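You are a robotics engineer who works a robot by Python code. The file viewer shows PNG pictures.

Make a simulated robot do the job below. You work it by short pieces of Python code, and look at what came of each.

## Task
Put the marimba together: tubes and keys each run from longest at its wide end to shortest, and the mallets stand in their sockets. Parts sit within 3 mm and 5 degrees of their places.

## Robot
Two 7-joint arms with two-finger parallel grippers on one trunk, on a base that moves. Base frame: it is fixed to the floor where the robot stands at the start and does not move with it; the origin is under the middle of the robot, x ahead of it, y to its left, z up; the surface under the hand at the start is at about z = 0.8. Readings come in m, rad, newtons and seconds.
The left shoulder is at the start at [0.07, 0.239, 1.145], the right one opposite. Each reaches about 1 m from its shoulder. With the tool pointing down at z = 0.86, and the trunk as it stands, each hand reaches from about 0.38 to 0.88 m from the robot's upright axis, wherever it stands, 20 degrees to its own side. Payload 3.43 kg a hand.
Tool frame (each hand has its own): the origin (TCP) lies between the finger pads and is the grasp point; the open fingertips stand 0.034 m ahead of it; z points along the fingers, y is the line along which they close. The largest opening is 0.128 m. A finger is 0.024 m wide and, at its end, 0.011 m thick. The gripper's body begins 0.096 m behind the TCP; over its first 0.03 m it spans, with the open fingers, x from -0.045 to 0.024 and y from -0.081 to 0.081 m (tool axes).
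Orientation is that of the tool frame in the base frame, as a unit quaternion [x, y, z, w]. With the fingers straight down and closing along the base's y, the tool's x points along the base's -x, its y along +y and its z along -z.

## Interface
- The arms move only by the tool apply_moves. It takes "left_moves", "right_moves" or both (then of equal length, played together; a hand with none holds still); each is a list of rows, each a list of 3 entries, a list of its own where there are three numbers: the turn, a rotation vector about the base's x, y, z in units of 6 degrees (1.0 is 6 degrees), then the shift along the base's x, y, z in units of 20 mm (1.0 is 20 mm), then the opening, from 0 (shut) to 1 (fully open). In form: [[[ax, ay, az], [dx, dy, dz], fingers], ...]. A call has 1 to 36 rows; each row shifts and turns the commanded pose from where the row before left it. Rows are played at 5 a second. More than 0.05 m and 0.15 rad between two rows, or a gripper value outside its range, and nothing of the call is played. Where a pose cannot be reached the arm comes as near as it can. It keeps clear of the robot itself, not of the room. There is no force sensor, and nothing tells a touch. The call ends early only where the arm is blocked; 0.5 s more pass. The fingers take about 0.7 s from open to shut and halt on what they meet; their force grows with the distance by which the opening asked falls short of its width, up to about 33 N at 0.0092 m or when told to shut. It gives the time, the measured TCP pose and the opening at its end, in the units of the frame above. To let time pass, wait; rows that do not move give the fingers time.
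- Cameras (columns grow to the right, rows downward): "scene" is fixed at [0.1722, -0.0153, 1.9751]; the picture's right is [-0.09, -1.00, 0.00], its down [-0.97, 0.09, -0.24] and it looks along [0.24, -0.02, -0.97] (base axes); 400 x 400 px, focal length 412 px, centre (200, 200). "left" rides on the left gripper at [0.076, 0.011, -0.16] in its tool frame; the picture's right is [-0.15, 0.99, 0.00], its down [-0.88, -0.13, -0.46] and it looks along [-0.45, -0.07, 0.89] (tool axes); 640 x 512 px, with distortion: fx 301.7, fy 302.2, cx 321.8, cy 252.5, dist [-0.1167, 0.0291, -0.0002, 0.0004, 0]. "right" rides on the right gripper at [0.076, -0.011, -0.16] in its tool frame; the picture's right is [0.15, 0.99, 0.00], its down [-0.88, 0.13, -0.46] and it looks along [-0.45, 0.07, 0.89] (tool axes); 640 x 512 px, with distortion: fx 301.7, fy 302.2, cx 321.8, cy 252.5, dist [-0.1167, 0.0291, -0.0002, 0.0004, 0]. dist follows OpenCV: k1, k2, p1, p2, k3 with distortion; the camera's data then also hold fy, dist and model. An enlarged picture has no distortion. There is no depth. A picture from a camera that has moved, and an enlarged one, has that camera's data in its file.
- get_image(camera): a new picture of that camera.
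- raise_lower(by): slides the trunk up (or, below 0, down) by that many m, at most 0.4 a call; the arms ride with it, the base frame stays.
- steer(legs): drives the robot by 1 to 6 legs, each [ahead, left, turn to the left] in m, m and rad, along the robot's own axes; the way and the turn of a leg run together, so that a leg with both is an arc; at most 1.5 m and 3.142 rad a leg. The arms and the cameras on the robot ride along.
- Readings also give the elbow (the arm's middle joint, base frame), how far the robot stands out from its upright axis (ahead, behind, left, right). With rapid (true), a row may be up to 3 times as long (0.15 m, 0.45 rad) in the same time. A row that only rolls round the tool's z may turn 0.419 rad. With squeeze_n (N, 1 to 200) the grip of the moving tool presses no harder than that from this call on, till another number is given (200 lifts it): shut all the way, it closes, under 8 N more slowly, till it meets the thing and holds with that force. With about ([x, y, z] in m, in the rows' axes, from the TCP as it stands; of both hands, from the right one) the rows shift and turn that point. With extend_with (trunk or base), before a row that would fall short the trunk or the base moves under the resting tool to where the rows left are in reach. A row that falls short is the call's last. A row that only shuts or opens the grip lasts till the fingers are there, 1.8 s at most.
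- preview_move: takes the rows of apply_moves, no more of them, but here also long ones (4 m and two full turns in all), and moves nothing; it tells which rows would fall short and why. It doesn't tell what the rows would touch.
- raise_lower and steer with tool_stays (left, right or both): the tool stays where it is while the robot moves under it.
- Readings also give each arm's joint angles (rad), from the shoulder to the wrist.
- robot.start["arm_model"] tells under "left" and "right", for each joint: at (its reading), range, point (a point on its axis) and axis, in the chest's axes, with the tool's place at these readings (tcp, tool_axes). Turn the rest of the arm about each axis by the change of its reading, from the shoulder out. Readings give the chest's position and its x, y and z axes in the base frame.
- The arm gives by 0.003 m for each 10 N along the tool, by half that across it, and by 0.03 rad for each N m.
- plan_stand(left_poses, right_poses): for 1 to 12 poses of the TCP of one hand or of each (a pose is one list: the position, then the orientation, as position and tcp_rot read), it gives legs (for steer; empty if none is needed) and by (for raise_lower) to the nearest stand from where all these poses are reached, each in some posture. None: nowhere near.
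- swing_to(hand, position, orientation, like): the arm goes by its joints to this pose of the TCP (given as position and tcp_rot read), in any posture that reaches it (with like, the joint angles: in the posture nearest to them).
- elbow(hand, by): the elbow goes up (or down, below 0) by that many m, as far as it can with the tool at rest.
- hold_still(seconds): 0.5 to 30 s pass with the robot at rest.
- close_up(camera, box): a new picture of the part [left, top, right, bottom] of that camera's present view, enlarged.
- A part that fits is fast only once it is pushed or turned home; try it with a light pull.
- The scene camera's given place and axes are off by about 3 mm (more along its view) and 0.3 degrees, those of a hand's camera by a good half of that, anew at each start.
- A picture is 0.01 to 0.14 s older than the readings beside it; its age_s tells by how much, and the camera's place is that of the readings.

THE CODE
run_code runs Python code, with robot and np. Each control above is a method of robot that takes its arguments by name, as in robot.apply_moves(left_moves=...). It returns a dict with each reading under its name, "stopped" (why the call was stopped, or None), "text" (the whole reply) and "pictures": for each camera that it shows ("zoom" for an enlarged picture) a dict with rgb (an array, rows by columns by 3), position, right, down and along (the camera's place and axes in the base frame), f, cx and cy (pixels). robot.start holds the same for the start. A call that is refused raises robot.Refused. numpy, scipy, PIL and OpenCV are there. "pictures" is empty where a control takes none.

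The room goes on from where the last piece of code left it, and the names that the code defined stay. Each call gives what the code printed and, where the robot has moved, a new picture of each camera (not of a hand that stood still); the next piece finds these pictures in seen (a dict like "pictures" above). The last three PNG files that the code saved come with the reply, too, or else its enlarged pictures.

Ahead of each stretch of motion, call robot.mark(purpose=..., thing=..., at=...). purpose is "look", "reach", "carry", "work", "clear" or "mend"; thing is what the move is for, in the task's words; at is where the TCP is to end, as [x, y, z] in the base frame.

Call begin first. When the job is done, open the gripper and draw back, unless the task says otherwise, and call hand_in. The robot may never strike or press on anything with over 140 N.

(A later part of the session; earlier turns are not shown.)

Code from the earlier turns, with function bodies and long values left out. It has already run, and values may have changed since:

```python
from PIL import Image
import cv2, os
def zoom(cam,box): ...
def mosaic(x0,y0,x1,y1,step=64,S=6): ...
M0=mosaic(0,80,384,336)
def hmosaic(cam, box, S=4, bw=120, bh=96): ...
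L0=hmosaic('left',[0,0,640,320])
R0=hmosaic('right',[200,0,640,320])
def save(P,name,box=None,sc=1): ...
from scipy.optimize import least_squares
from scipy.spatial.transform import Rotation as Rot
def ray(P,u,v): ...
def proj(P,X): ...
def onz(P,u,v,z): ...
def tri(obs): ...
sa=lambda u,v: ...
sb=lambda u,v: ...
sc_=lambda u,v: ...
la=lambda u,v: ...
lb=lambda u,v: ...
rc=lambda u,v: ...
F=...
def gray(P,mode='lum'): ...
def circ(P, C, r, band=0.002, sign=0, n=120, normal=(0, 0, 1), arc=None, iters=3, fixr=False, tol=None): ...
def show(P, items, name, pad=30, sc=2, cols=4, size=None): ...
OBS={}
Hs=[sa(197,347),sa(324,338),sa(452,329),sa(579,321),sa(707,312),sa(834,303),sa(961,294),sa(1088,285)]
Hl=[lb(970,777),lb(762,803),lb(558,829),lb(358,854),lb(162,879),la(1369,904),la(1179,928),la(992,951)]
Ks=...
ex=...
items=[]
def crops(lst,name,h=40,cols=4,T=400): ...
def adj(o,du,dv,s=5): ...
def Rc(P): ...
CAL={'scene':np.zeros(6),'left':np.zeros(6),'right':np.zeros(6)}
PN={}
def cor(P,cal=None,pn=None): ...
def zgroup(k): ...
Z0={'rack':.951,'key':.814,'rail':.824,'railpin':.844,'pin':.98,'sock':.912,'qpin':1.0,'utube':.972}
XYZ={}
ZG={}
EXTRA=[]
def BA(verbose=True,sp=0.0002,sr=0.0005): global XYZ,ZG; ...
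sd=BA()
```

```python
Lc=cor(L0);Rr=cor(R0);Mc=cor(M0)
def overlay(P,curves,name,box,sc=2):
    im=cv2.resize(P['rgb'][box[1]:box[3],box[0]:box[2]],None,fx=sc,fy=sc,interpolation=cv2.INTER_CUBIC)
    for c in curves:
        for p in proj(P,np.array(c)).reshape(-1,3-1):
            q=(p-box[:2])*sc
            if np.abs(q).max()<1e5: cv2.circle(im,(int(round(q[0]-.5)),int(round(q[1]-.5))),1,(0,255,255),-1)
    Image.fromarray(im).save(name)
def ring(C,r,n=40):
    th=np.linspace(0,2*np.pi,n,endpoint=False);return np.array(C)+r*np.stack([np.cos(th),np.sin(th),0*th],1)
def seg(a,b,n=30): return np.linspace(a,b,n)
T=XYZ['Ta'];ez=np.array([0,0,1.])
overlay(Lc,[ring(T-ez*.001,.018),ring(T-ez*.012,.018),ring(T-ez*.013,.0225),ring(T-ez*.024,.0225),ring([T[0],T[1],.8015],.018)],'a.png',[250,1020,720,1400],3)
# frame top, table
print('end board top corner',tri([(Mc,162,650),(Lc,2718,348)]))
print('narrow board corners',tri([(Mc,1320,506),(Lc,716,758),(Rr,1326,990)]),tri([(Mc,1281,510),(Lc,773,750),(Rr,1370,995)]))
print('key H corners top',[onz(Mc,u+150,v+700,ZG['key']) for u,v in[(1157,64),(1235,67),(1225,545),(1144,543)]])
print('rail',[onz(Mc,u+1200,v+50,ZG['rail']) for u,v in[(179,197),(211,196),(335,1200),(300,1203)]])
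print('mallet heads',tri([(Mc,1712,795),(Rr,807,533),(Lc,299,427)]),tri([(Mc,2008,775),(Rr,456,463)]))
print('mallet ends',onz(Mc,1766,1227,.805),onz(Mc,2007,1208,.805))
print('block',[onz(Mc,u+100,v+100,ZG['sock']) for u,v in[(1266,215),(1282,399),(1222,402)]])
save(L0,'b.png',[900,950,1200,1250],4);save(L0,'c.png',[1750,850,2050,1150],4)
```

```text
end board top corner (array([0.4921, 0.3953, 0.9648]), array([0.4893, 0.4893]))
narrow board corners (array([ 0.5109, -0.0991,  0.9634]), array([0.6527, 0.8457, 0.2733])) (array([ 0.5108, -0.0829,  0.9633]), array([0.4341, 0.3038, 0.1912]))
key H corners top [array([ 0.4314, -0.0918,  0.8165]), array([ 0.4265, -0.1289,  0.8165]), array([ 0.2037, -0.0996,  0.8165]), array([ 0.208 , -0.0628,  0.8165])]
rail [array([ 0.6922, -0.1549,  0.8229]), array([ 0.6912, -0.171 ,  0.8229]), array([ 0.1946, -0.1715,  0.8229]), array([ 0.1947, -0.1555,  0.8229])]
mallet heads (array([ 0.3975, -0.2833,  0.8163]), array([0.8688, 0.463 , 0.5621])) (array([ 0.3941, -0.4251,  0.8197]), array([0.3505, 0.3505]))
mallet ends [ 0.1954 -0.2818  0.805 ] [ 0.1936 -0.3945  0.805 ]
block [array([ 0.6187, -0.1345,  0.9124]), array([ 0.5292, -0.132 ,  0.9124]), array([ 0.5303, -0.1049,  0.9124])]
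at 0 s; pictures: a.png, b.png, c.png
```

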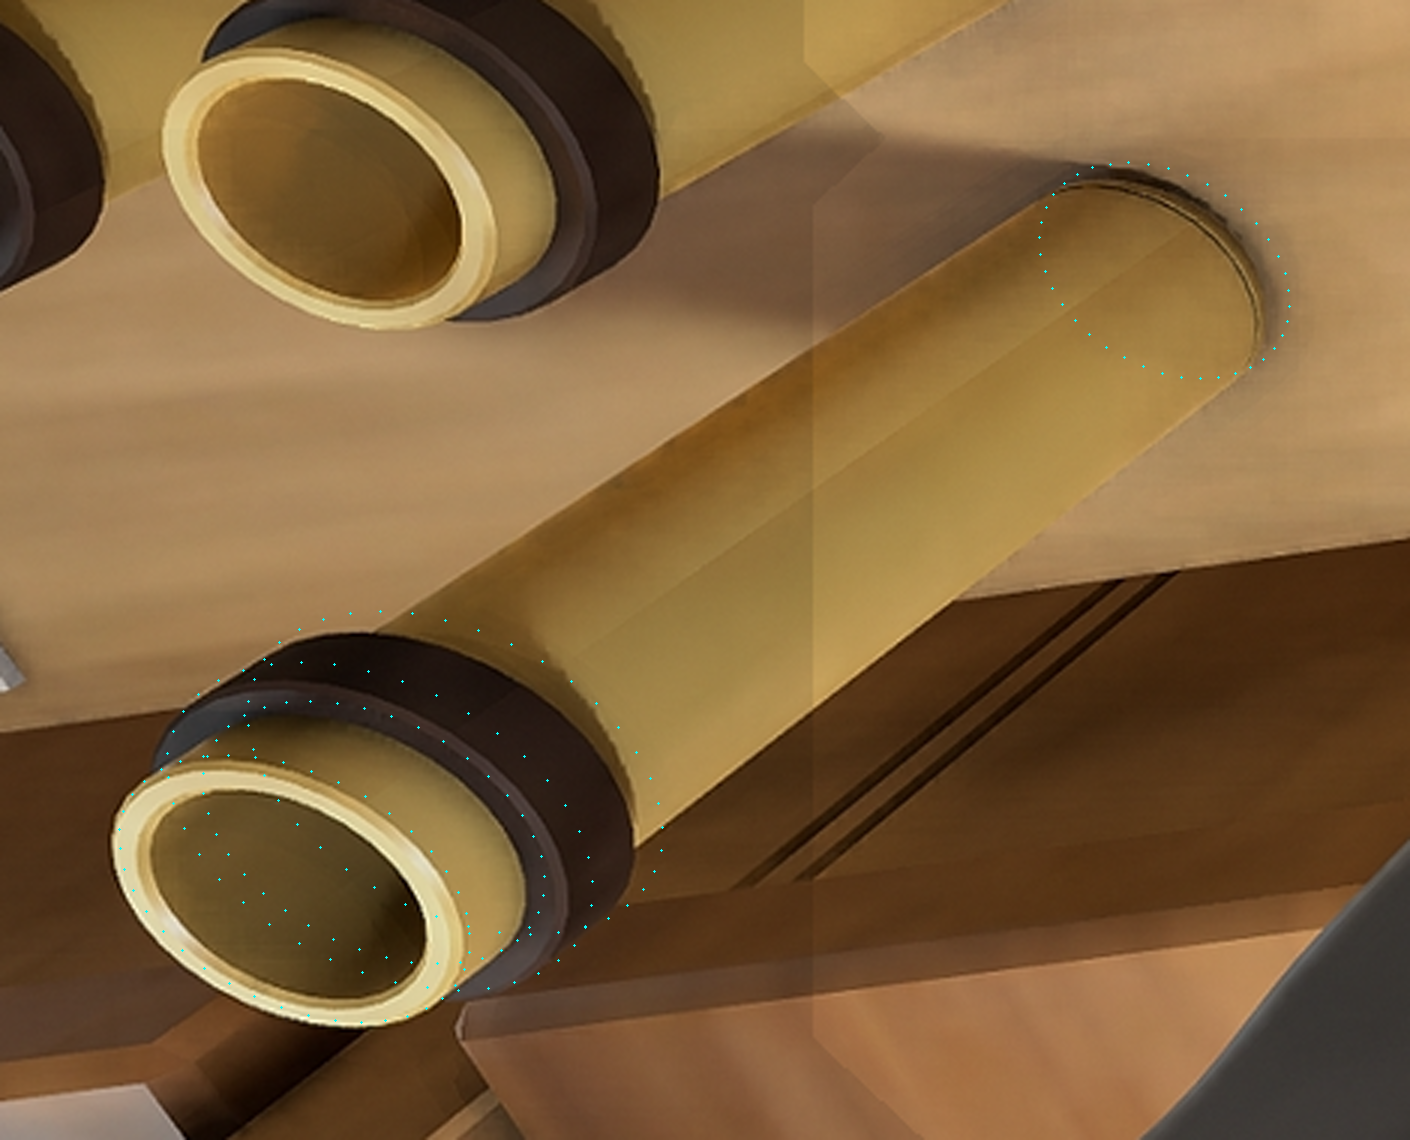

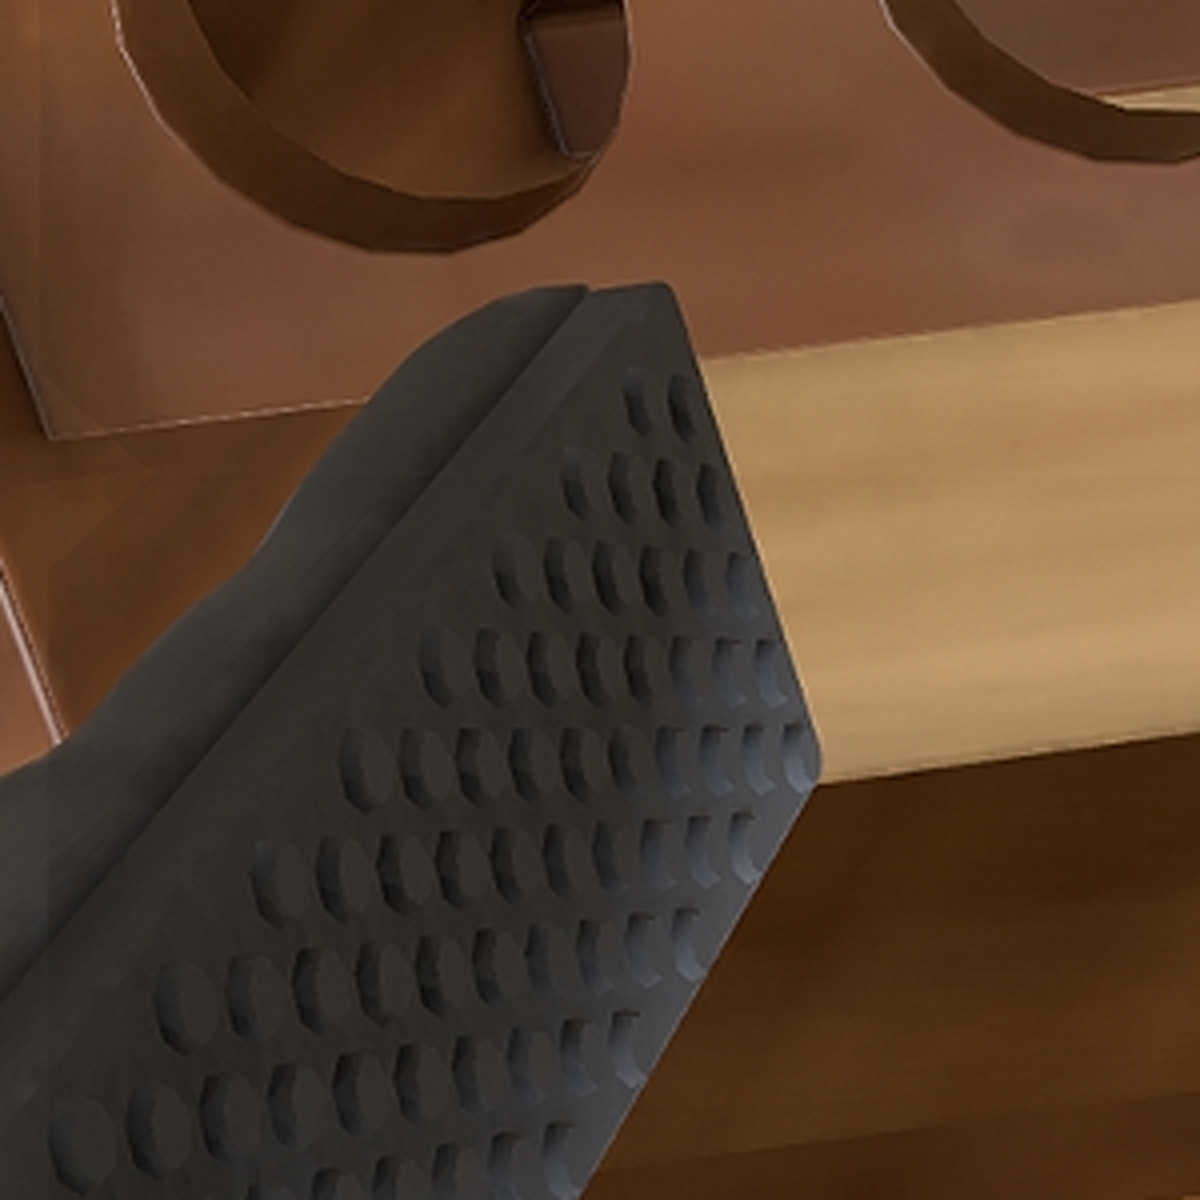

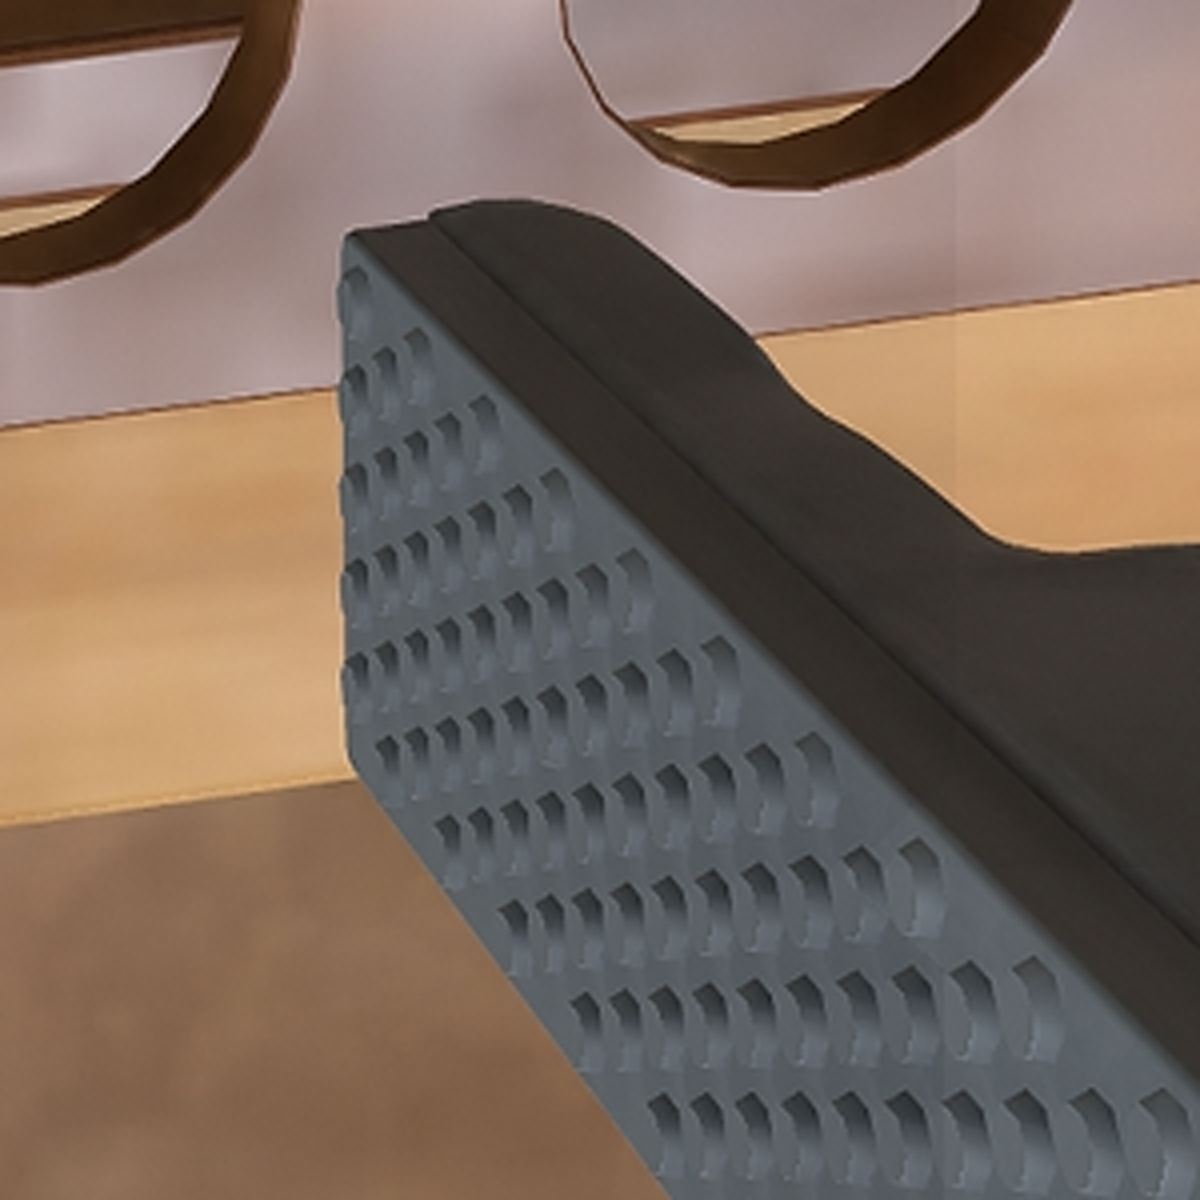

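```python
def zat(P,u,v,xy):
    o,d=ray(P,u,v);t=(np.array(xy)-o[:2])@d[:2]/(d[:2]@d[:2]);X=o+d*t;return X
crops([(L0,880,450),(L0,1845,258),(L0,2045,183),(L0,2255,130),(R0,1145,670),(R0,1350,700),(R0,800,1195),(M0,2007,1208)],'a.png',h=40)
# tool frames
def toolpose(r,h):
    return np.array(r[h+'_position']),Rot.from_quat(r[h+'_tcp_rot']).as_matrix()
for h,P in(('left',L0),('right',R0)):
    p,R=toolpose(robot.start,h)
    print(h,R.T@(P['position']-p),'\n',R.T@Rc(P))
save(R0,'b.png',[850,950,1150,1250],4);save(R0,'c.png',[0,850,300,1150],4)
```

```text
left [ 0.0771  0.0099 -0.1598] 
 [[-0.1459 -0.8806 -0.4508]
 [ 0.9893 -0.1292 -0.0679]
 [ 0.0016 -0.4559  0.89  ]]
right [ 0.0775 -0.0121 -0.1604] 
 [[ 0.1495 -0.879  -0.4527]
 [ 0.9888  0.1351  0.0642]
 [ 0.0048 -0.4572  0.8893]]
at 0 s; pictures: a.png, b.png, c.png
```

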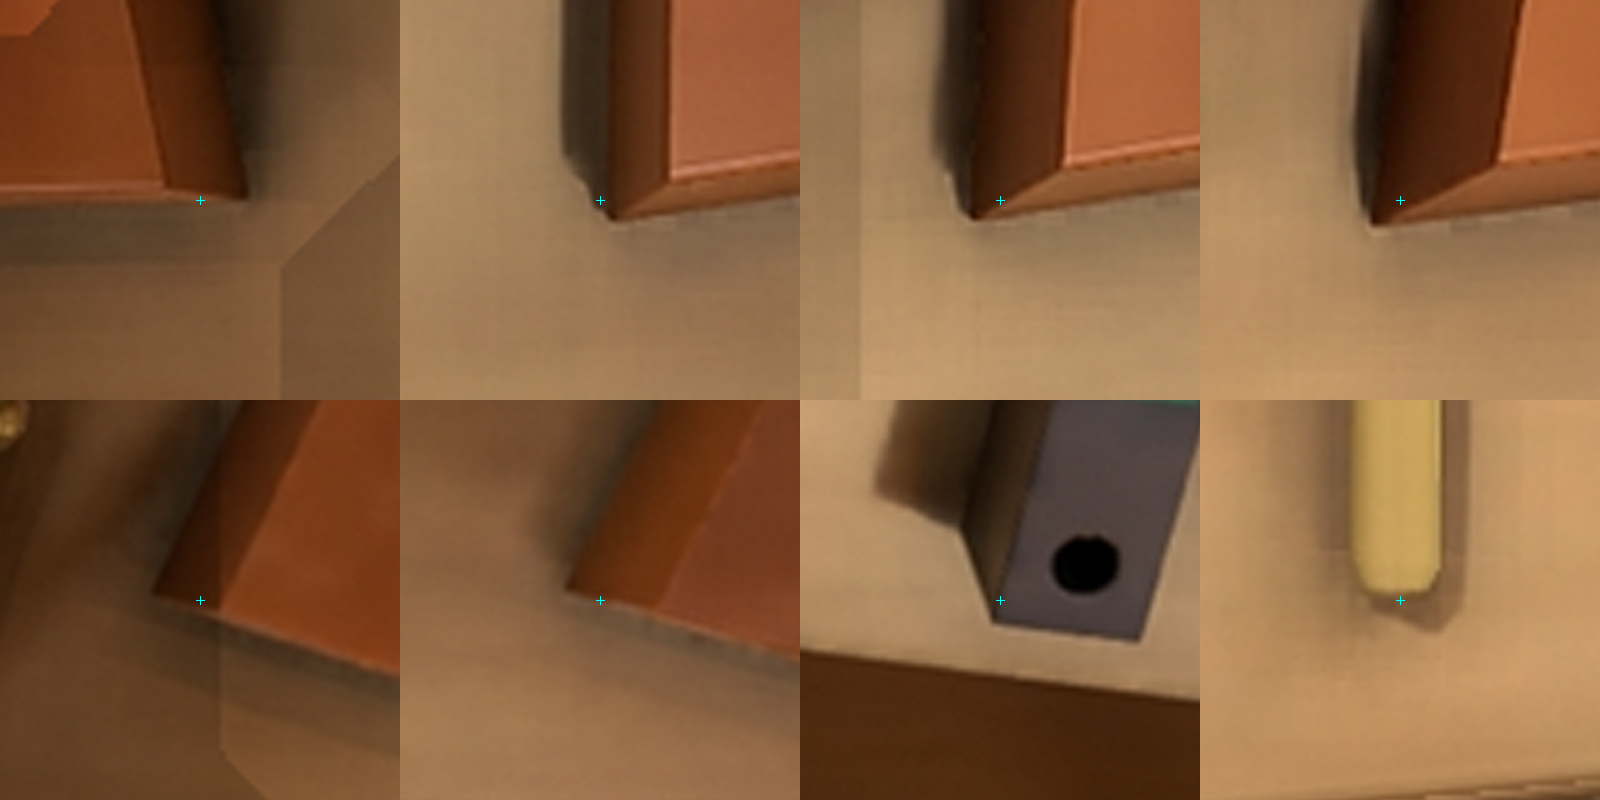

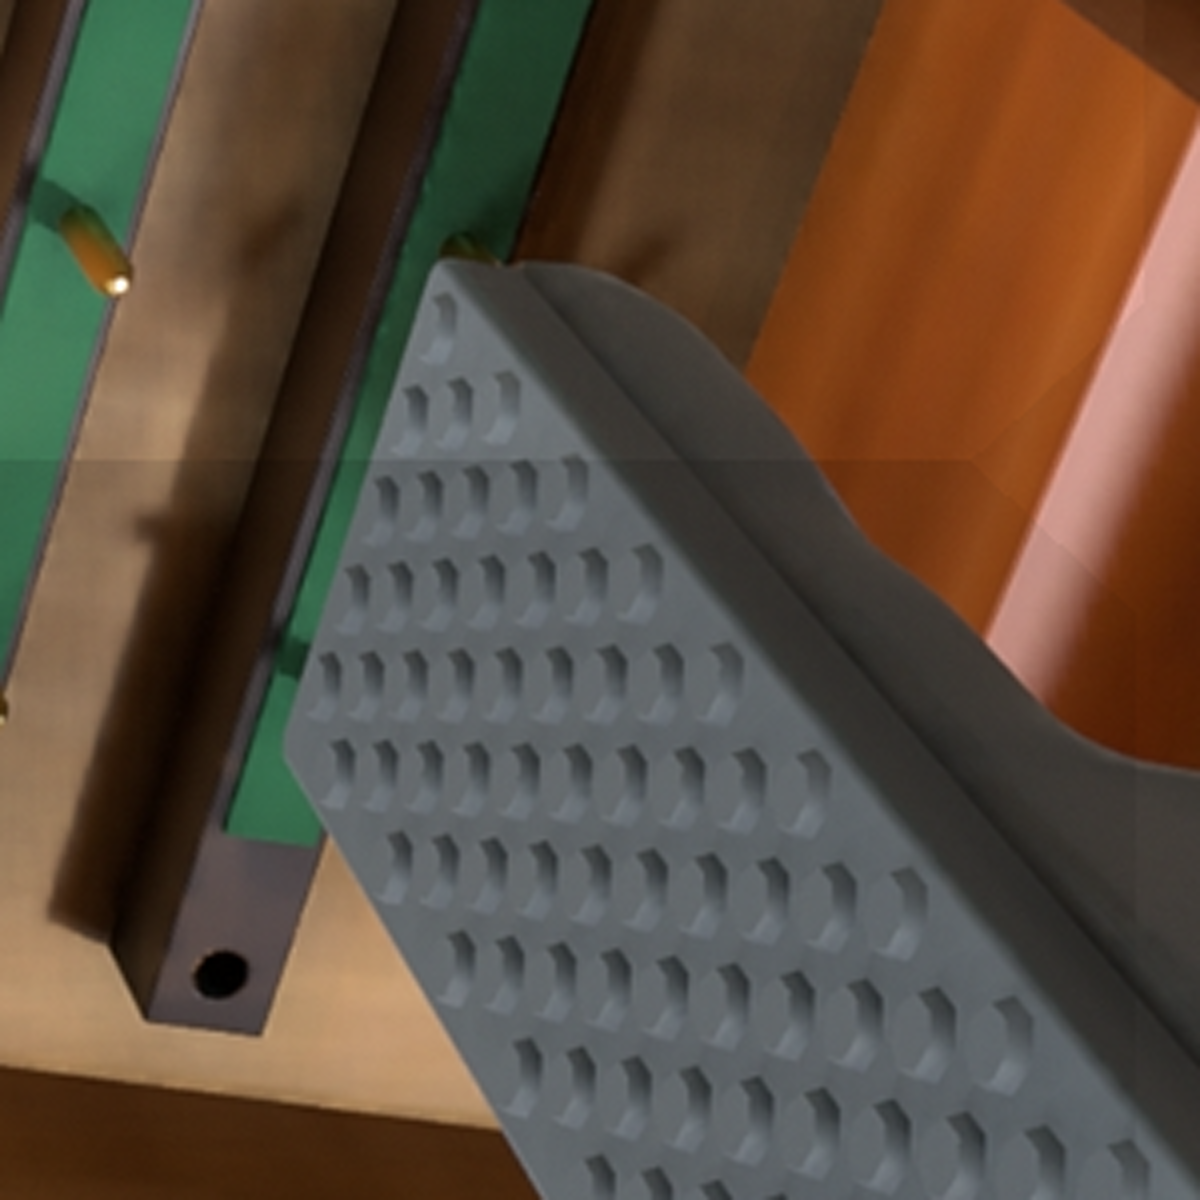

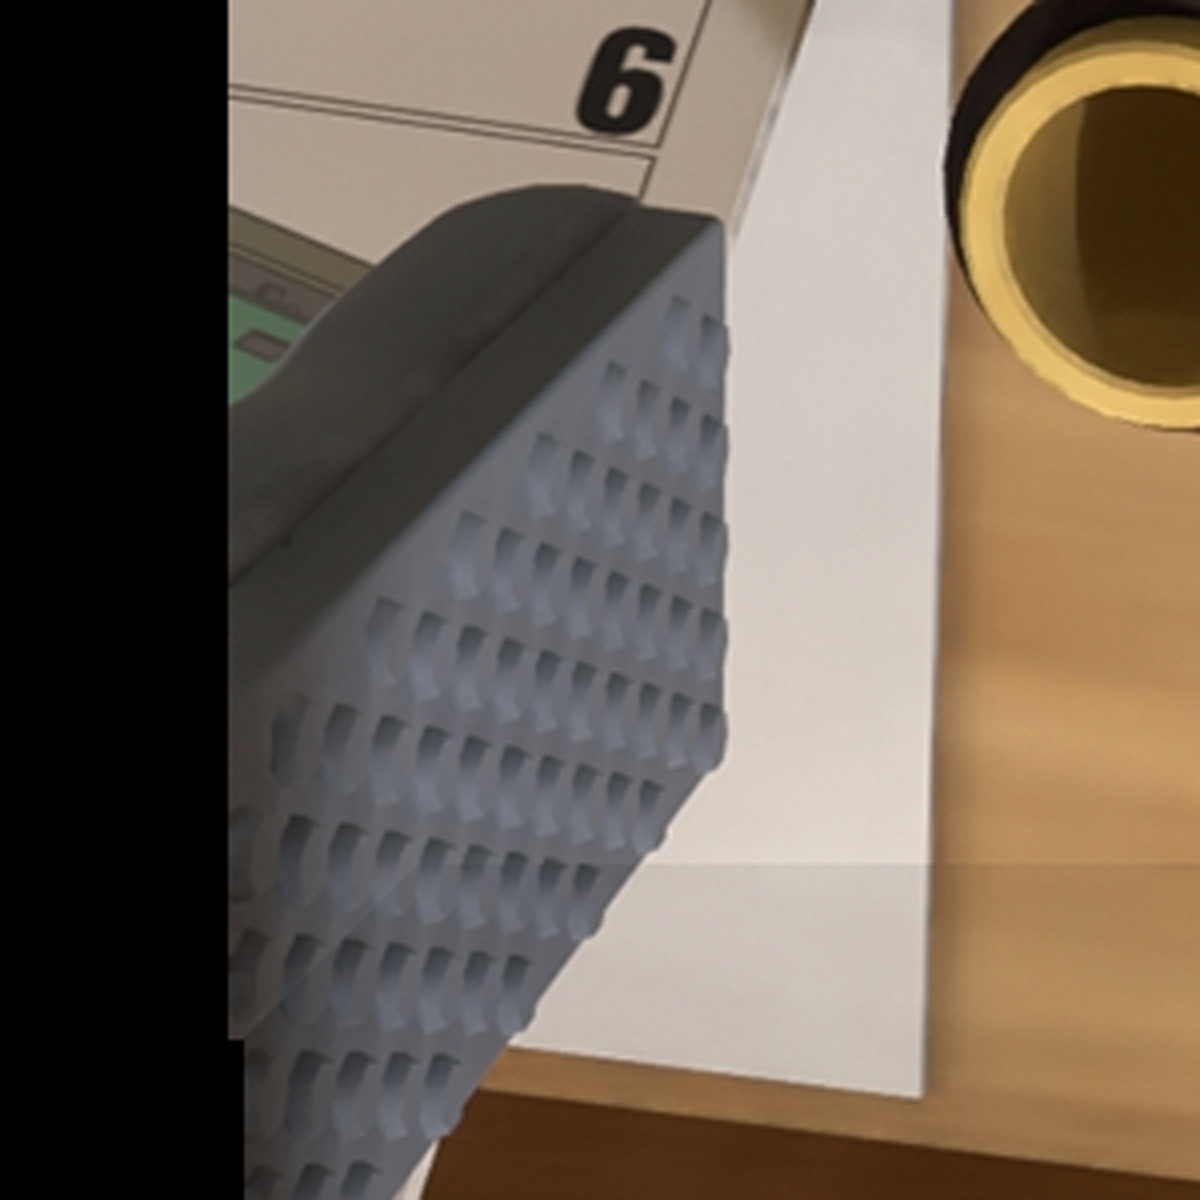

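```python
def thick(P,c,top,bot,z):
    u,v=c;X=onz(P,u+top[0]/5,v+top[1]/5,z);return X,zat(P,u+bot[0]/5,v+bot[1]/5,X[:2])
print(thick(Lc,(880,450),(-37,-15),(48,-2),ZG['key']))
print(thick(Lc,(2045,183),(64,-36),(-27,21),ZG['key']))
print(thick(Lc,(2255,130),(98,-38),(-28,27),ZG['key']))
print(thick(Rr,(1145,670),(21,10),(-47,-5),ZG['key']))
print(thick(Rr,(800,1195),(-6,23),(-39,-70),ZG['rail']))
for h,P,pts in(('left',L0,[(900+670/4,950+281/4),(900+825/4,950+775/4),(1750+345/4,850+231/4),(1750+349/4,850+763/4)]),('right',R0,[(722/4,850+218/4),(722/4,850+768/4),(850+438/4,950+258/4),(850+283/4,950+755/4)])):
    p,R=toolpose(robot.start,h)
    for PP in(P,cor(P)):
        out=[]
        for u,v in pts:
            o,d=ray(PP,u,v);o=R.T@(o-p);d=R.T@d;out.append(o+d*(0.034-o[2])/d[2])
        print(h,(np.array(out)*1000).round(1).tolist())
AM=robot.start['arm_model']
CH=np.array(robot.start['chest position']);CA=np.array(robot.start['chest axes'])
def fk(h,q,dz=0):
    m=AM[h];R=np.eye(3);t=np.zeros(3);pts=[]
    for i in range(7):
        a=np.array(m['axis'][i]);a/=np.linalg.norm(a);p=np.array(m['point'][i])
        pts.append(R@p+t)
        Ri=Rot.from_rotvec(a*(q[i]-m['at'][i])).as_matrix()
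        t=R@(p-Ri@p)+t;R=R@Ri
    pos=R@np.array(m['tcp'])+t;Rt=R@np.array(m['tool_axes']).T
    W=CA.T;o=CH+[0,0,dz]
    return W@pos+o,W@Rt,np.array(pts)@W.T+o
for h in('left','right'):print(fk(h,robot.start[h+'_joint angles']))
```

```text
(array([ 0.4315, -0.0916,  0.8165]), array([ 0.4316, -0.0916,  0.8027]))
(array([0.4156, 0.3052, 0.8165]), array([0.4158, 0.3053, 0.803 ]))
(array([0.412 , 0.3708, 0.8165]), array([0.4122, 0.3708, 0.8031]))
(array([ 0.4267, -0.1287,  0.8165]), array([ 0.4269, -0.1287,  0.8032]))
(array([ 0.6947, -0.2158,  0.8229]), array([ 0.6947, -0.2158,  0.8032]))
left [[12.1, -68.0, 34.0], [-12.0, -68.0, 34.0], [12.8, 62.6, 34.0], [-10.9, 62.6, 34.0]]
left [[12.8, -67.2, 34.0], [-11.4, -67.3, 34.0], [13.4, 63.9, 34.0], [-10.5, 63.9, 34.0]]
right [[12.1, -66.6, 34.0], [-12.7, -66.4, 34.0], [12.8, 66.0, 34.0], [-11.5, 66.2, 34.0]]
right [[12.1, -66.8, 34.0], [-12.5, -66.6, 34.0], [12.7, 65.2, 34.0], [-11.4, 65.5, 34.0]]
(array([0.5595, 0.0931, 1.1356]), array([[-1.    , -0.002 ,  0.002 ],
       [-0.002 ,  1.    , -0.0009],
       [-0.002 , -0.0009, -1.    ]]), array([[0.0703, 0.1635, 1.145 ],
       [0.0703, 0.2397, 1.145 ],
       [0.1854, 0.2923, 1.1676],
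       [0.4639, 0.3872, 1.2339],
       [0.5149, 0.2997, 1.283 ],
       [0.559 , 0.0932, 1.3716],
       [0.5591, 0.0932, 1.3166]]))
(array([ 0.4803, -0.3683,  1.2009]), array([[-1.    , -0.002 ,  0.0021],
       [-0.002 ,  1.    , -0.0006],
       [-0.0021, -0.0006, -1.    ]]), array([[ 0.0703, -0.1631,  1.1449],
       [ 0.0703, -0.2392,  1.1449],
       [ 0.094 , -0.328 ,  1.2348],
       [ 0.1798, -0.524 ,  1.4475],
       [ 0.2854, -0.4868,  1.4596],
       [ 0.4798, -0.3681,  1.4369],
       [ 0.4799, -0.3683,  1.3819]]))
at 0 s; pictures: none, as the robot has not moved
```

```python
def Rdown(yaw):
    # yaw (deg) about base z from the standard down pose; camera side is toward the robot at 0
    return Rot.from_euler('z',yaw,degrees=True).as_matrix()@np.diag([-1.,1,-1])
def pose7(p,R): return [float(v) for v in p]+[float(v) for v in Rot.from_matrix(R).as_quat()]
def ps(**k):
    try:
        r=robot.plan_stand(**k);return r['text']
    except robot.Refused as e:return 'REF '+str(e)
for yaw in(90,-90):
    print(yaw,ps(right_poses=[pose7([.584,.343,1.14],Rdown(yaw)),pose7([.584,.343,.985],Rdown(yaw)),pose7([.663,-.298,.975],Rdown(yaw)),pose7([.547,-.461,.94],Rdown(yaw)),pose7([.452,-.383,.87],Rdown(yaw))]))
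KC={'A':[.306,.396],'B':[.327,.325],'C':[.3085,.264],'D':[.2935,.196],'E':[.3026,.1236],'F':[.3128,.066],'G':[.3325,-.007],'H':[.3176,-.0956]}
for yaw in(0,180):
  for k,c in KC.items():
    print(yaw,k,'L',ps(left_poses=[pose7(c+[.84],Rdown(yaw))]).replace('\n',' '),'| R',ps(right_poses=[pose7(c+[.84],Rdown(yaw))]).replace('\n',' '))
Mall=mosaic(0,0,384,384,step=128,S=3);save(Mall,'a.png')
```

```text
90 legs: [[0.0, 0.075, 0.0], [0.0, 0.0, 0.524]]
by: 0.1
-90 legs: [[0.0, 0.075, 0.0], [0.0, 0.0, 0.524]]
by: 0.1
0 A L legs: [] by: 0.1 | R legs: [[-0.075, 0.15, 0.0]] by: 0.0
0 B L legs: [] by: 0.1 | R legs: [[0.0, 0.075, 0.0]] by: 0.0
0 C L legs: [[-0.075, 0.0, 0.0]] by: 0.0 | R legs: [] by: 0.0
0 D L legs: [] by: 0.2 | R legs: [] by: 0.0
0 E L legs: [[-0.075, 0.0, 0.0]] by: 0.0 | R legs: [] by: 0.0
0 F L legs: [] by: 0.1 | R legs: [] by: 0.0
0 G L legs: [] by: 0.0 | R legs: [] by: 0.0
0 H L legs: [] by: 0.0 | R legs: [] by: 0.1
180 A L legs: [] by: 0.1 | R legs: [[-0.075, 0.15, 0.0]] by: 0.0
180 B L legs: [] by: 0.1 | R legs: [[0.0, 0.075, 0.0]] by: 0.0
180 C L legs: [[-0.075, 0.0, 0.0]] by: 0.0 | R legs: [] by: 0.0
180 D L legs: [] by: 0.2 | R legs: [] by: 0.0
180 E L legs: [[-0.075, 0.0, 0.0]] by: 0.0 | R legs: [] by: 0.0
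180 F L legs: [] by: 0.1 | R legs: [] by: 0.0
180 G L legs: [] by: 0.0 | R legs: [] by: 0.0
180 H L legs: [] by: 0.0 | R legs: [] by: 0.1
at 0 s; pictures: scene, a.png
```

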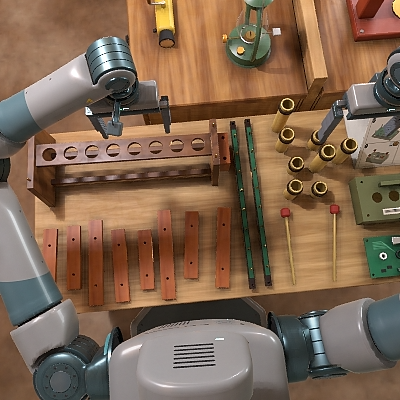

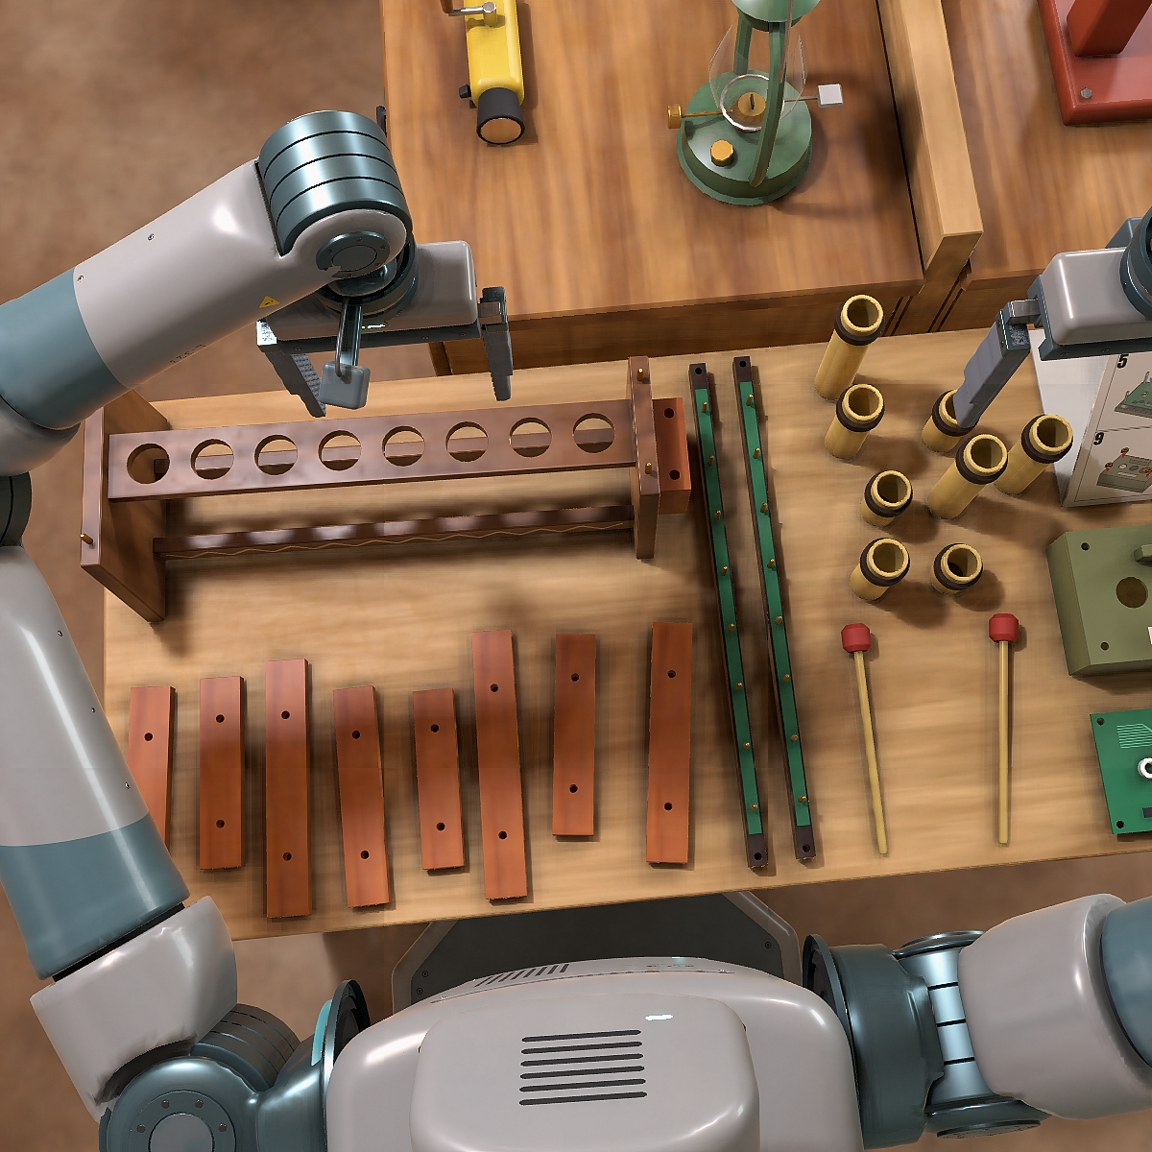

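```python
def fkJ(h,q,dz=0):
    m=AM[h]
    if '_A' not in m:
        A=np.array(m['axis']);m['_A']=A/np.linalg.norm(A,axis=1)[:,None];m['_P']=np.array(m['point'])
    R=np.eye(3);t=np.zeros(3);pts=np.zeros((7,3));ax=np.zeros((7,3))
    for i in range(7):
        a=m['_A'][i];p=m['_P'][i];pts[i]=R@p+t;ax[i]=R@a
        Ri=cv2.Rodrigues(a*(q[i]-m['at'][i]))[0]
        t=R@(p-Ri@p)+t;R=R@Ri
    pos=R@np.array(m['tcp'])+t;Rt=R@np.array(m['tool_axes']).T
    J=np.vstack([np.cross(ax,pos-pts).T,ax.T]);o=CH+[0,0,dz]
    return pos+o,Rt,pts+o,J
def ik(h,p,R,q0,dz=0,it=80,gain=0.05):
    rg=np.array(AM[h]['range']);q=np.array(q0,float)
    for k in range(it):
        pos,Rt,pts,J=fkJ(h,q,dz)
        e=np.r_[p-pos,cv2.Rodrigues(R@Rt.T)[0].ravel()]
        Jp=J.T@np.linalg.inv(J@J.T+1e-4*np.eye(6))
        g=np.exp(-(q-rg[:,0])/0.2)-np.exp(-(rg[:,1]-q)/0.2)
        dq=Jp@e+((np.eye(7)-Jp@J)@g*gain*4 if k<it-8 else 0)
        q=np.clip(q+dq*min(1,0.3/(np.abs(dq).max()+1e-9)),rg[:,0],rg[:,1])
    pos,Rt,pts,J=fkJ(h,q,dz)
    err=np.linalg.norm(p-pos)+0.1*np.linalg.norm(cv2.Rodrigues(R@Rt.T)[0])
    return q,err,np.minimum(q-rg[:,0],rg[:,1]-q).min(),pts
def Rtool(yaw,tilt=0):
    # tilt (deg) about tool y; positive: fingers point toward the camera's side (tool +x)
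    return Rdown(yaw)@Rot.from_euler('y',tilt,degrees=True).as_matrix()
qL=robot.start['left_joint angles'];qR=robot.start['right_joint angles']
def rep(h,name,p,R,dzs=(0,.1,.15,.2,.25)):
    s=''
    for dz in dzs:
        q,e,m,pts=ik(h,np.array(p),R,qL if h=='left' else qR,dz)
        s+=' | %s'%('%.2f j%d e(%.2f %.2f %.2f)'%(m,np.minimum(q-np.array(AM[h]['range'])[:,0],np.array(AM[h]['range'])[:,1]-q).argmin()+1,*pts[3]) if e<1e-3 else '   fail %.3f           '%e)
    print(h[0],name.ljust(14),s)
for k,c in KC.items():
    rep('left','key'+k,c+[.84],Rdown(0))
for k,c in KC.items():
    rep('right','key'+k,c+[.84],Rdown(0))
for i in(1,3,5,7,8): rep('left','place%d'%i,list(XYZ['H%d'%i][:2])+[1.03],Rdown(0))
for i in(4,5,6,8): rep('right','place%d'%i,list(XYZ['H%d'%i][:2])+[1.03],Rdown(0))
print(Rtool(-90,30))
for i,z in((1,1.14),(2,1.12),(3,1.1),(4,1.09)):
  for t in(0,20,35):
    rep('right','tube%d t%d'%(i,t),list(XYZ['H%d'%i][:2]-[0,0.03*np.sin(np.radians(t))])+[z],Rtool(-90,t))
```

```text
l keyA            |    fail 0.029            | 0.06 j4 e(0.13 0.66 1.20) | 0.14 j4 e(0.15 0.66 1.22) | 0.24 j4 e(0.16 0.65 1.25) | 0.35 j4 e(0.17 0.64 1.27)
l keyB            |    fail 0.044            | 0.02 j4 e(0.21 0.63 1.15) | 0.11 j4 e(0.21 0.63 1.18) | 0.21 j4 e(0.22 0.62 1.20) | 0.33 j4 e(0.22 0.61 1.23)
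l keyC            |    fail 0.088            |    fail 0.027            | 0.04 j4 e(0.27 0.59 1.15) | 0.15 j4 e(0.26 0.58 1.17) | 0.27 j4 e(0.25 0.57 1.20)
l keyD            |    fail 0.107            |    fail 0.041            | 0.01 j4 e(0.34 0.53 1.13) | 0.12 j4 e(0.32 0.53 1.14) | 0.25 j4 e(0.30 0.52 1.17)
l keyE            |    fail 0.062            |    fail 0.002            | 0.09 j4 e(0.41 0.44 1.13) | 0.19 j4 e(0.38 0.45 1.14) | 0.31 j4 e(0.36 0.45 1.15)
l keyF            |    fail 0.007            | 0.10 j4 e(0.47 0.36 1.13) | 0.18 j4 e(0.44 0.37 1.13) | 0.28 j4 e(0.42 0.38 1.14) | 0.39 j4 e(0.39 0.39 1.15)
l keyG            | 0.17 j4 e(0.50 0.28 1.15) | 0.26 j4 e(0.48 0.29 1.14) | 0.34 j4 e(0.47 0.30 1.14) | 0.43 j4 e(0.44 0.31 1.14) | 0.53 j4 e(0.42 0.31 1.16)
l keyH            | 0.34 j4 e(0.50 0.18 1.14) | 0.37 j2 e(0.48 0.20 1.13) | 0.39 j2 e(0.46 0.20 1.13) | 0.41 j2 e(0.44 0.21 1.13) | 0.43 j2 e(0.42 0.22 1.14)
r keyA            |    fail 0.740            |    fail 1.178            |    fail 1.206            |    fail 1.236            |    fail 1.269           
r keyB            |    fail 0.638            |    fail 1.146            |    fail 1.170            |    fail 1.201            |    fail 1.233           
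r keyC            |    fail 0.612            |    fail 1.121            |    fail 1.148            |    fail 1.180            |    fail 1.214           
r keyD            |    fail 0.592            |    fail 1.100            |    fail 1.128            |    fail 1.161            |    fail 1.196           
r keyE            |    fail 0.533            |    fail 1.101            |    fail 1.116            |    fail 0.545            |    fail 0.612           
r keyF            |    fail 0.464            |    fail 1.118            |    fail 0.425            |    fail 0.480            |    fail 0.541           
r keyG            |    fail 0.206            |    fail 0.294            |    fail 0.346            |    fail 0.402            |    fail 0.461           
r keyH            |    fail 0.148            |    fail 0.232            |    fail 0.280            |    fail 0.336            |    fail 0.399           
l place1          | 0.43 j6 e(0.33 0.56 1.26) | 0.50 j6 e(0.34 0.57 1.28) | 0.53 j6 e(0.34 0.57 1.30) | 0.58 j6 e(0.34 0.57 1.32) | 0.62 j6 e(0.34 0.57 1.33)
l place3          | 0.49 j6 e(0.38 0.50 1.28) | 0.55 j6 e(0.40 0.51 1.30) | 0.57 j6 e(0.40 0.51 1.31) | 0.59 j6 e(0.40 0.51 1.32) | 0.62 j6 e(0.40 0.51 1.33)
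l place5          | 0.54 j6 e(0.43 0.42 1.29) | 0.58 j6 e(0.45 0.43 1.31) | 0.60 j6 e(0.45 0.43 1.32) | 0.61 j6 e(0.46 0.43 1.33) | 0.63 j6 e(0.45 0.43 1.34)
l place7          | 0.56 j6 e(0.46 0.32 1.30) | 0.60 j6 e(0.48 0.33 1.32) | 0.61 j6 e(0.49 0.33 1.32) | 0.63 j6 e(0.49 0.33 1.33) | 0.64 j6 e(0.49 0.33 1.34)
l place8          | 0.55 j2 e(0.47 0.27 1.30) | 0.56 j2 e(0.49 0.28 1.31) | 0.56 j2 e(0.50 0.28 1.32) | 0.56 j2 e(0.50 0.27 1.33) | 0.55 j2 e(0.49 0.27 1.34)
r place4          |    fail 0.372            |    fail 0.390            |    fail 0.408            |    fail 0.430            |    fail 0.458           
r place5          |    fail 0.307            |    fail 0.327            |    fail 0.345            |    fail 0.369            |    fail 0.399           
r place6          |    fail 0.242            |    fail 0.263            |    fail 0.283            |    fail 0.309            |    fail 0.340           
r place8          |    fail 0.112            |    fail 0.137            |    fail 0.160            |    fail 0.190            |    fail 0.227           
[[-0.     1.    -0.   ]
 [ 0.866  0.     0.5  ]
 [ 0.5    0.    -0.866]]
r tube1 t0        |    fail 0.548            |    fail 0.540            |    fail 0.539            |    fail 0.545            |    fail 0.626           
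r tube1 t20       |    fail 0.479            |    fail 0.478            |    fail 0.488            |    fail 0.536            |    fail 0.580           
r tube1 t35       |    fail 0.429            |    fail 0.435            |    fail 0.462            |    fail 0.502            |    fail 0.522           
r tube2 t0        |    fail 0.486            |    fail 0.479            |    fail 0.482            |    fail 0.491            |    fail 0.575           
r tube2 t20       |    fail 0.413            |    fail 0.412            |    fail 0.418            |    fail 0.468            |    fail 0.524           
r tube2 t35       |    fail 0.359            |    fail 0.366            |    fail 0.382            |    fail 0.436            |    fail 0.460           
r tube3 t0        |    fail 0.424            |    fail 0.419            |    fail 0.426            |    fail 0.438            |    fail 0.527           
r tube3 t20       |    fail 0.348            |    fail 0.350            |    fail 0.360            |    fail 0.385            |    fail 0.469           
r tube3 t35       |    fail 0.289            |    fail 0.304            |    fail 0.320            |    fail 0.362            |    fail 0.398           
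r tube4 t0        |    fail 0.363            |    fail 0.361            |    fail 0.369            |    fail 0.383            |    fail 0.466           
r tube4 t20       |    fail 0.281            |    fail 0.290            |    fail 0.302            |    fail 0.320            |    fail 0.406           
r tube4 t35       |    fail 0.218            |    fail 0.237            |    fail 0.257            |    fail 0.283            |    fail 0.327
at 0 s; pictures: none, as the robot has not moved
```

```python
rng=np.random.default_rng(0)
def allik(h,p,R,dz,n=40):
    rg=np.array(AM[h]['range']);S=[]
    for i in range(n):
        q,e,m,pts=ik(h,np.array(p),R,rng.uniform(rg[:,0],rg[:,1]),dz,it=120)
        if e<1e-3 and not any(np.abs(q-s[0]).max()<.4 for s in S):S.append((q,m,pts[3]))
    return sorted(S,key=lambda s:-s[1])
for nm,p,R in[('Ta',[.663,-.31,.98],Rtool(-90,30)),('H1',[.584,.328,1.13],Rtool(-90,30)),('H8',[.576,-.048,.99],Rtool(-90,0)),('H8b',[.576,-.048,.99],Rtool(90,0)),('rail',[.44,-.2,.84],Rtool(0,0))]:
    print(nm)
    for q,m,e in allik('right',p,R,0.2):print('  ',q.round(2),round(m,2),e.round(2))
def rows_to(p0,R0_,p1,R1,f,n=1):
    rv=Rot.from_matrix(R1@R0_.T).as_rotvec()/n/np.radians(6);d=(np.array(p1)-p0)/n/0.02
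    return [[rv.tolist(),d.tolist(),f] for _ in range(n)]
p,R=toolpose(robot.start,'right')
A=np.array([.663,-.31,1.05]);B=np.array([.584,.328,1.13])
print(robot.preview_move(right_moves=rows_to(p,R,A,Rtool(-90,30),.5,4)+rows_to(A,Rtool(-90,30),B,Rtool(-90,30),.5,10))['text'])
```

```text
Ta
   [ 1.36  0.88 -1.67  1.34  2.02 -1.09  1.85] 0.84 [ 0.36 -0.55  1.28]
   [ 1.43  0.87 -1.8   1.34 -1.04  1.03 -1.33] 0.76 [ 0.37 -0.55  1.3 ]
   [ 0.97  0.81 -0.96  1.34  1.63 -1.42  1.94] 0.59 [ 0.34 -0.53  1.18]
   [ 0.96  0.81 -0.96  1.34 -1.51  1.42 -1.2 ] 0.59 [ 0.34 -0.53  1.18]
   [ 1.65 -0.17  2.21  1.34  1.56  1.47 -2.72] 0.23 [ 0.5  -0.19  1.36]
   [ 1.65 -0.17  2.2   1.34 -1.58 -1.47  0.42] 0.23 [ 0.5  -0.19  1.36]
H1
   [ 1.5  -0.23 -1.49  1.13 -1.55  1.11 -0.24] 0.18 [ 0.48 -0.11  1.32]
   [ 1.78 -0.27 -1.94  1.13  2.13 -0.79  2.78] 0.14 [ 0.47 -0.1   1.42]
   [ 1.32 -0.26 -1.21  1.13  1.3  -1.33  2.87] 0.13 [ 0.47 -0.1   1.26]
H8
   [ 1.47  0.37 -1.77  1.72 -1.69  1.36 -0.2 ] 0.65 [ 0.48 -0.36  1.3 ]
   [ 1.46  0.37 -1.75  1.72  1.44 -1.37  2.94] 0.06 [ 0.48 -0.36  1.3 ]
H8b
   [ 1.44  0.37 -1.72  1.72  1.43 -1.39 -0.2 ] 0.61 [ 0.48 -0.37  1.29]
   [ 1.21  0.37 -1.39  1.72 -1.89  1.66  2.87] 0.13 [ 0.46 -0.36  1.21]
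   [ 1.64  0.31 -2.01  1.72 -1.56  1.15  2.95] 0.05 [ 0.49 -0.34  1.36]
rail
   [ 0.9   0.77 -1.52  2.05 -2.19  1.43 -1.83] 0.46 [ 0.33 -0.51  1.14]
   [ 1.13  0.75 -1.83  2.05  1.01 -1.26  1.44] 0.46 [ 0.37 -0.51  1.2 ]
right hand would fall short: row 8, 9, 10, 11, 12, 13, 14 (row 8: joint 1, 2 at its end (1 is at the shoulder); short by 0.012 m and 0.0 rad; the last pose is in reach with the trunk moved by 0.3 m; with extend_with the robot looks for a place from which the rows are in reach)
at 0 s; pictures: scene
```

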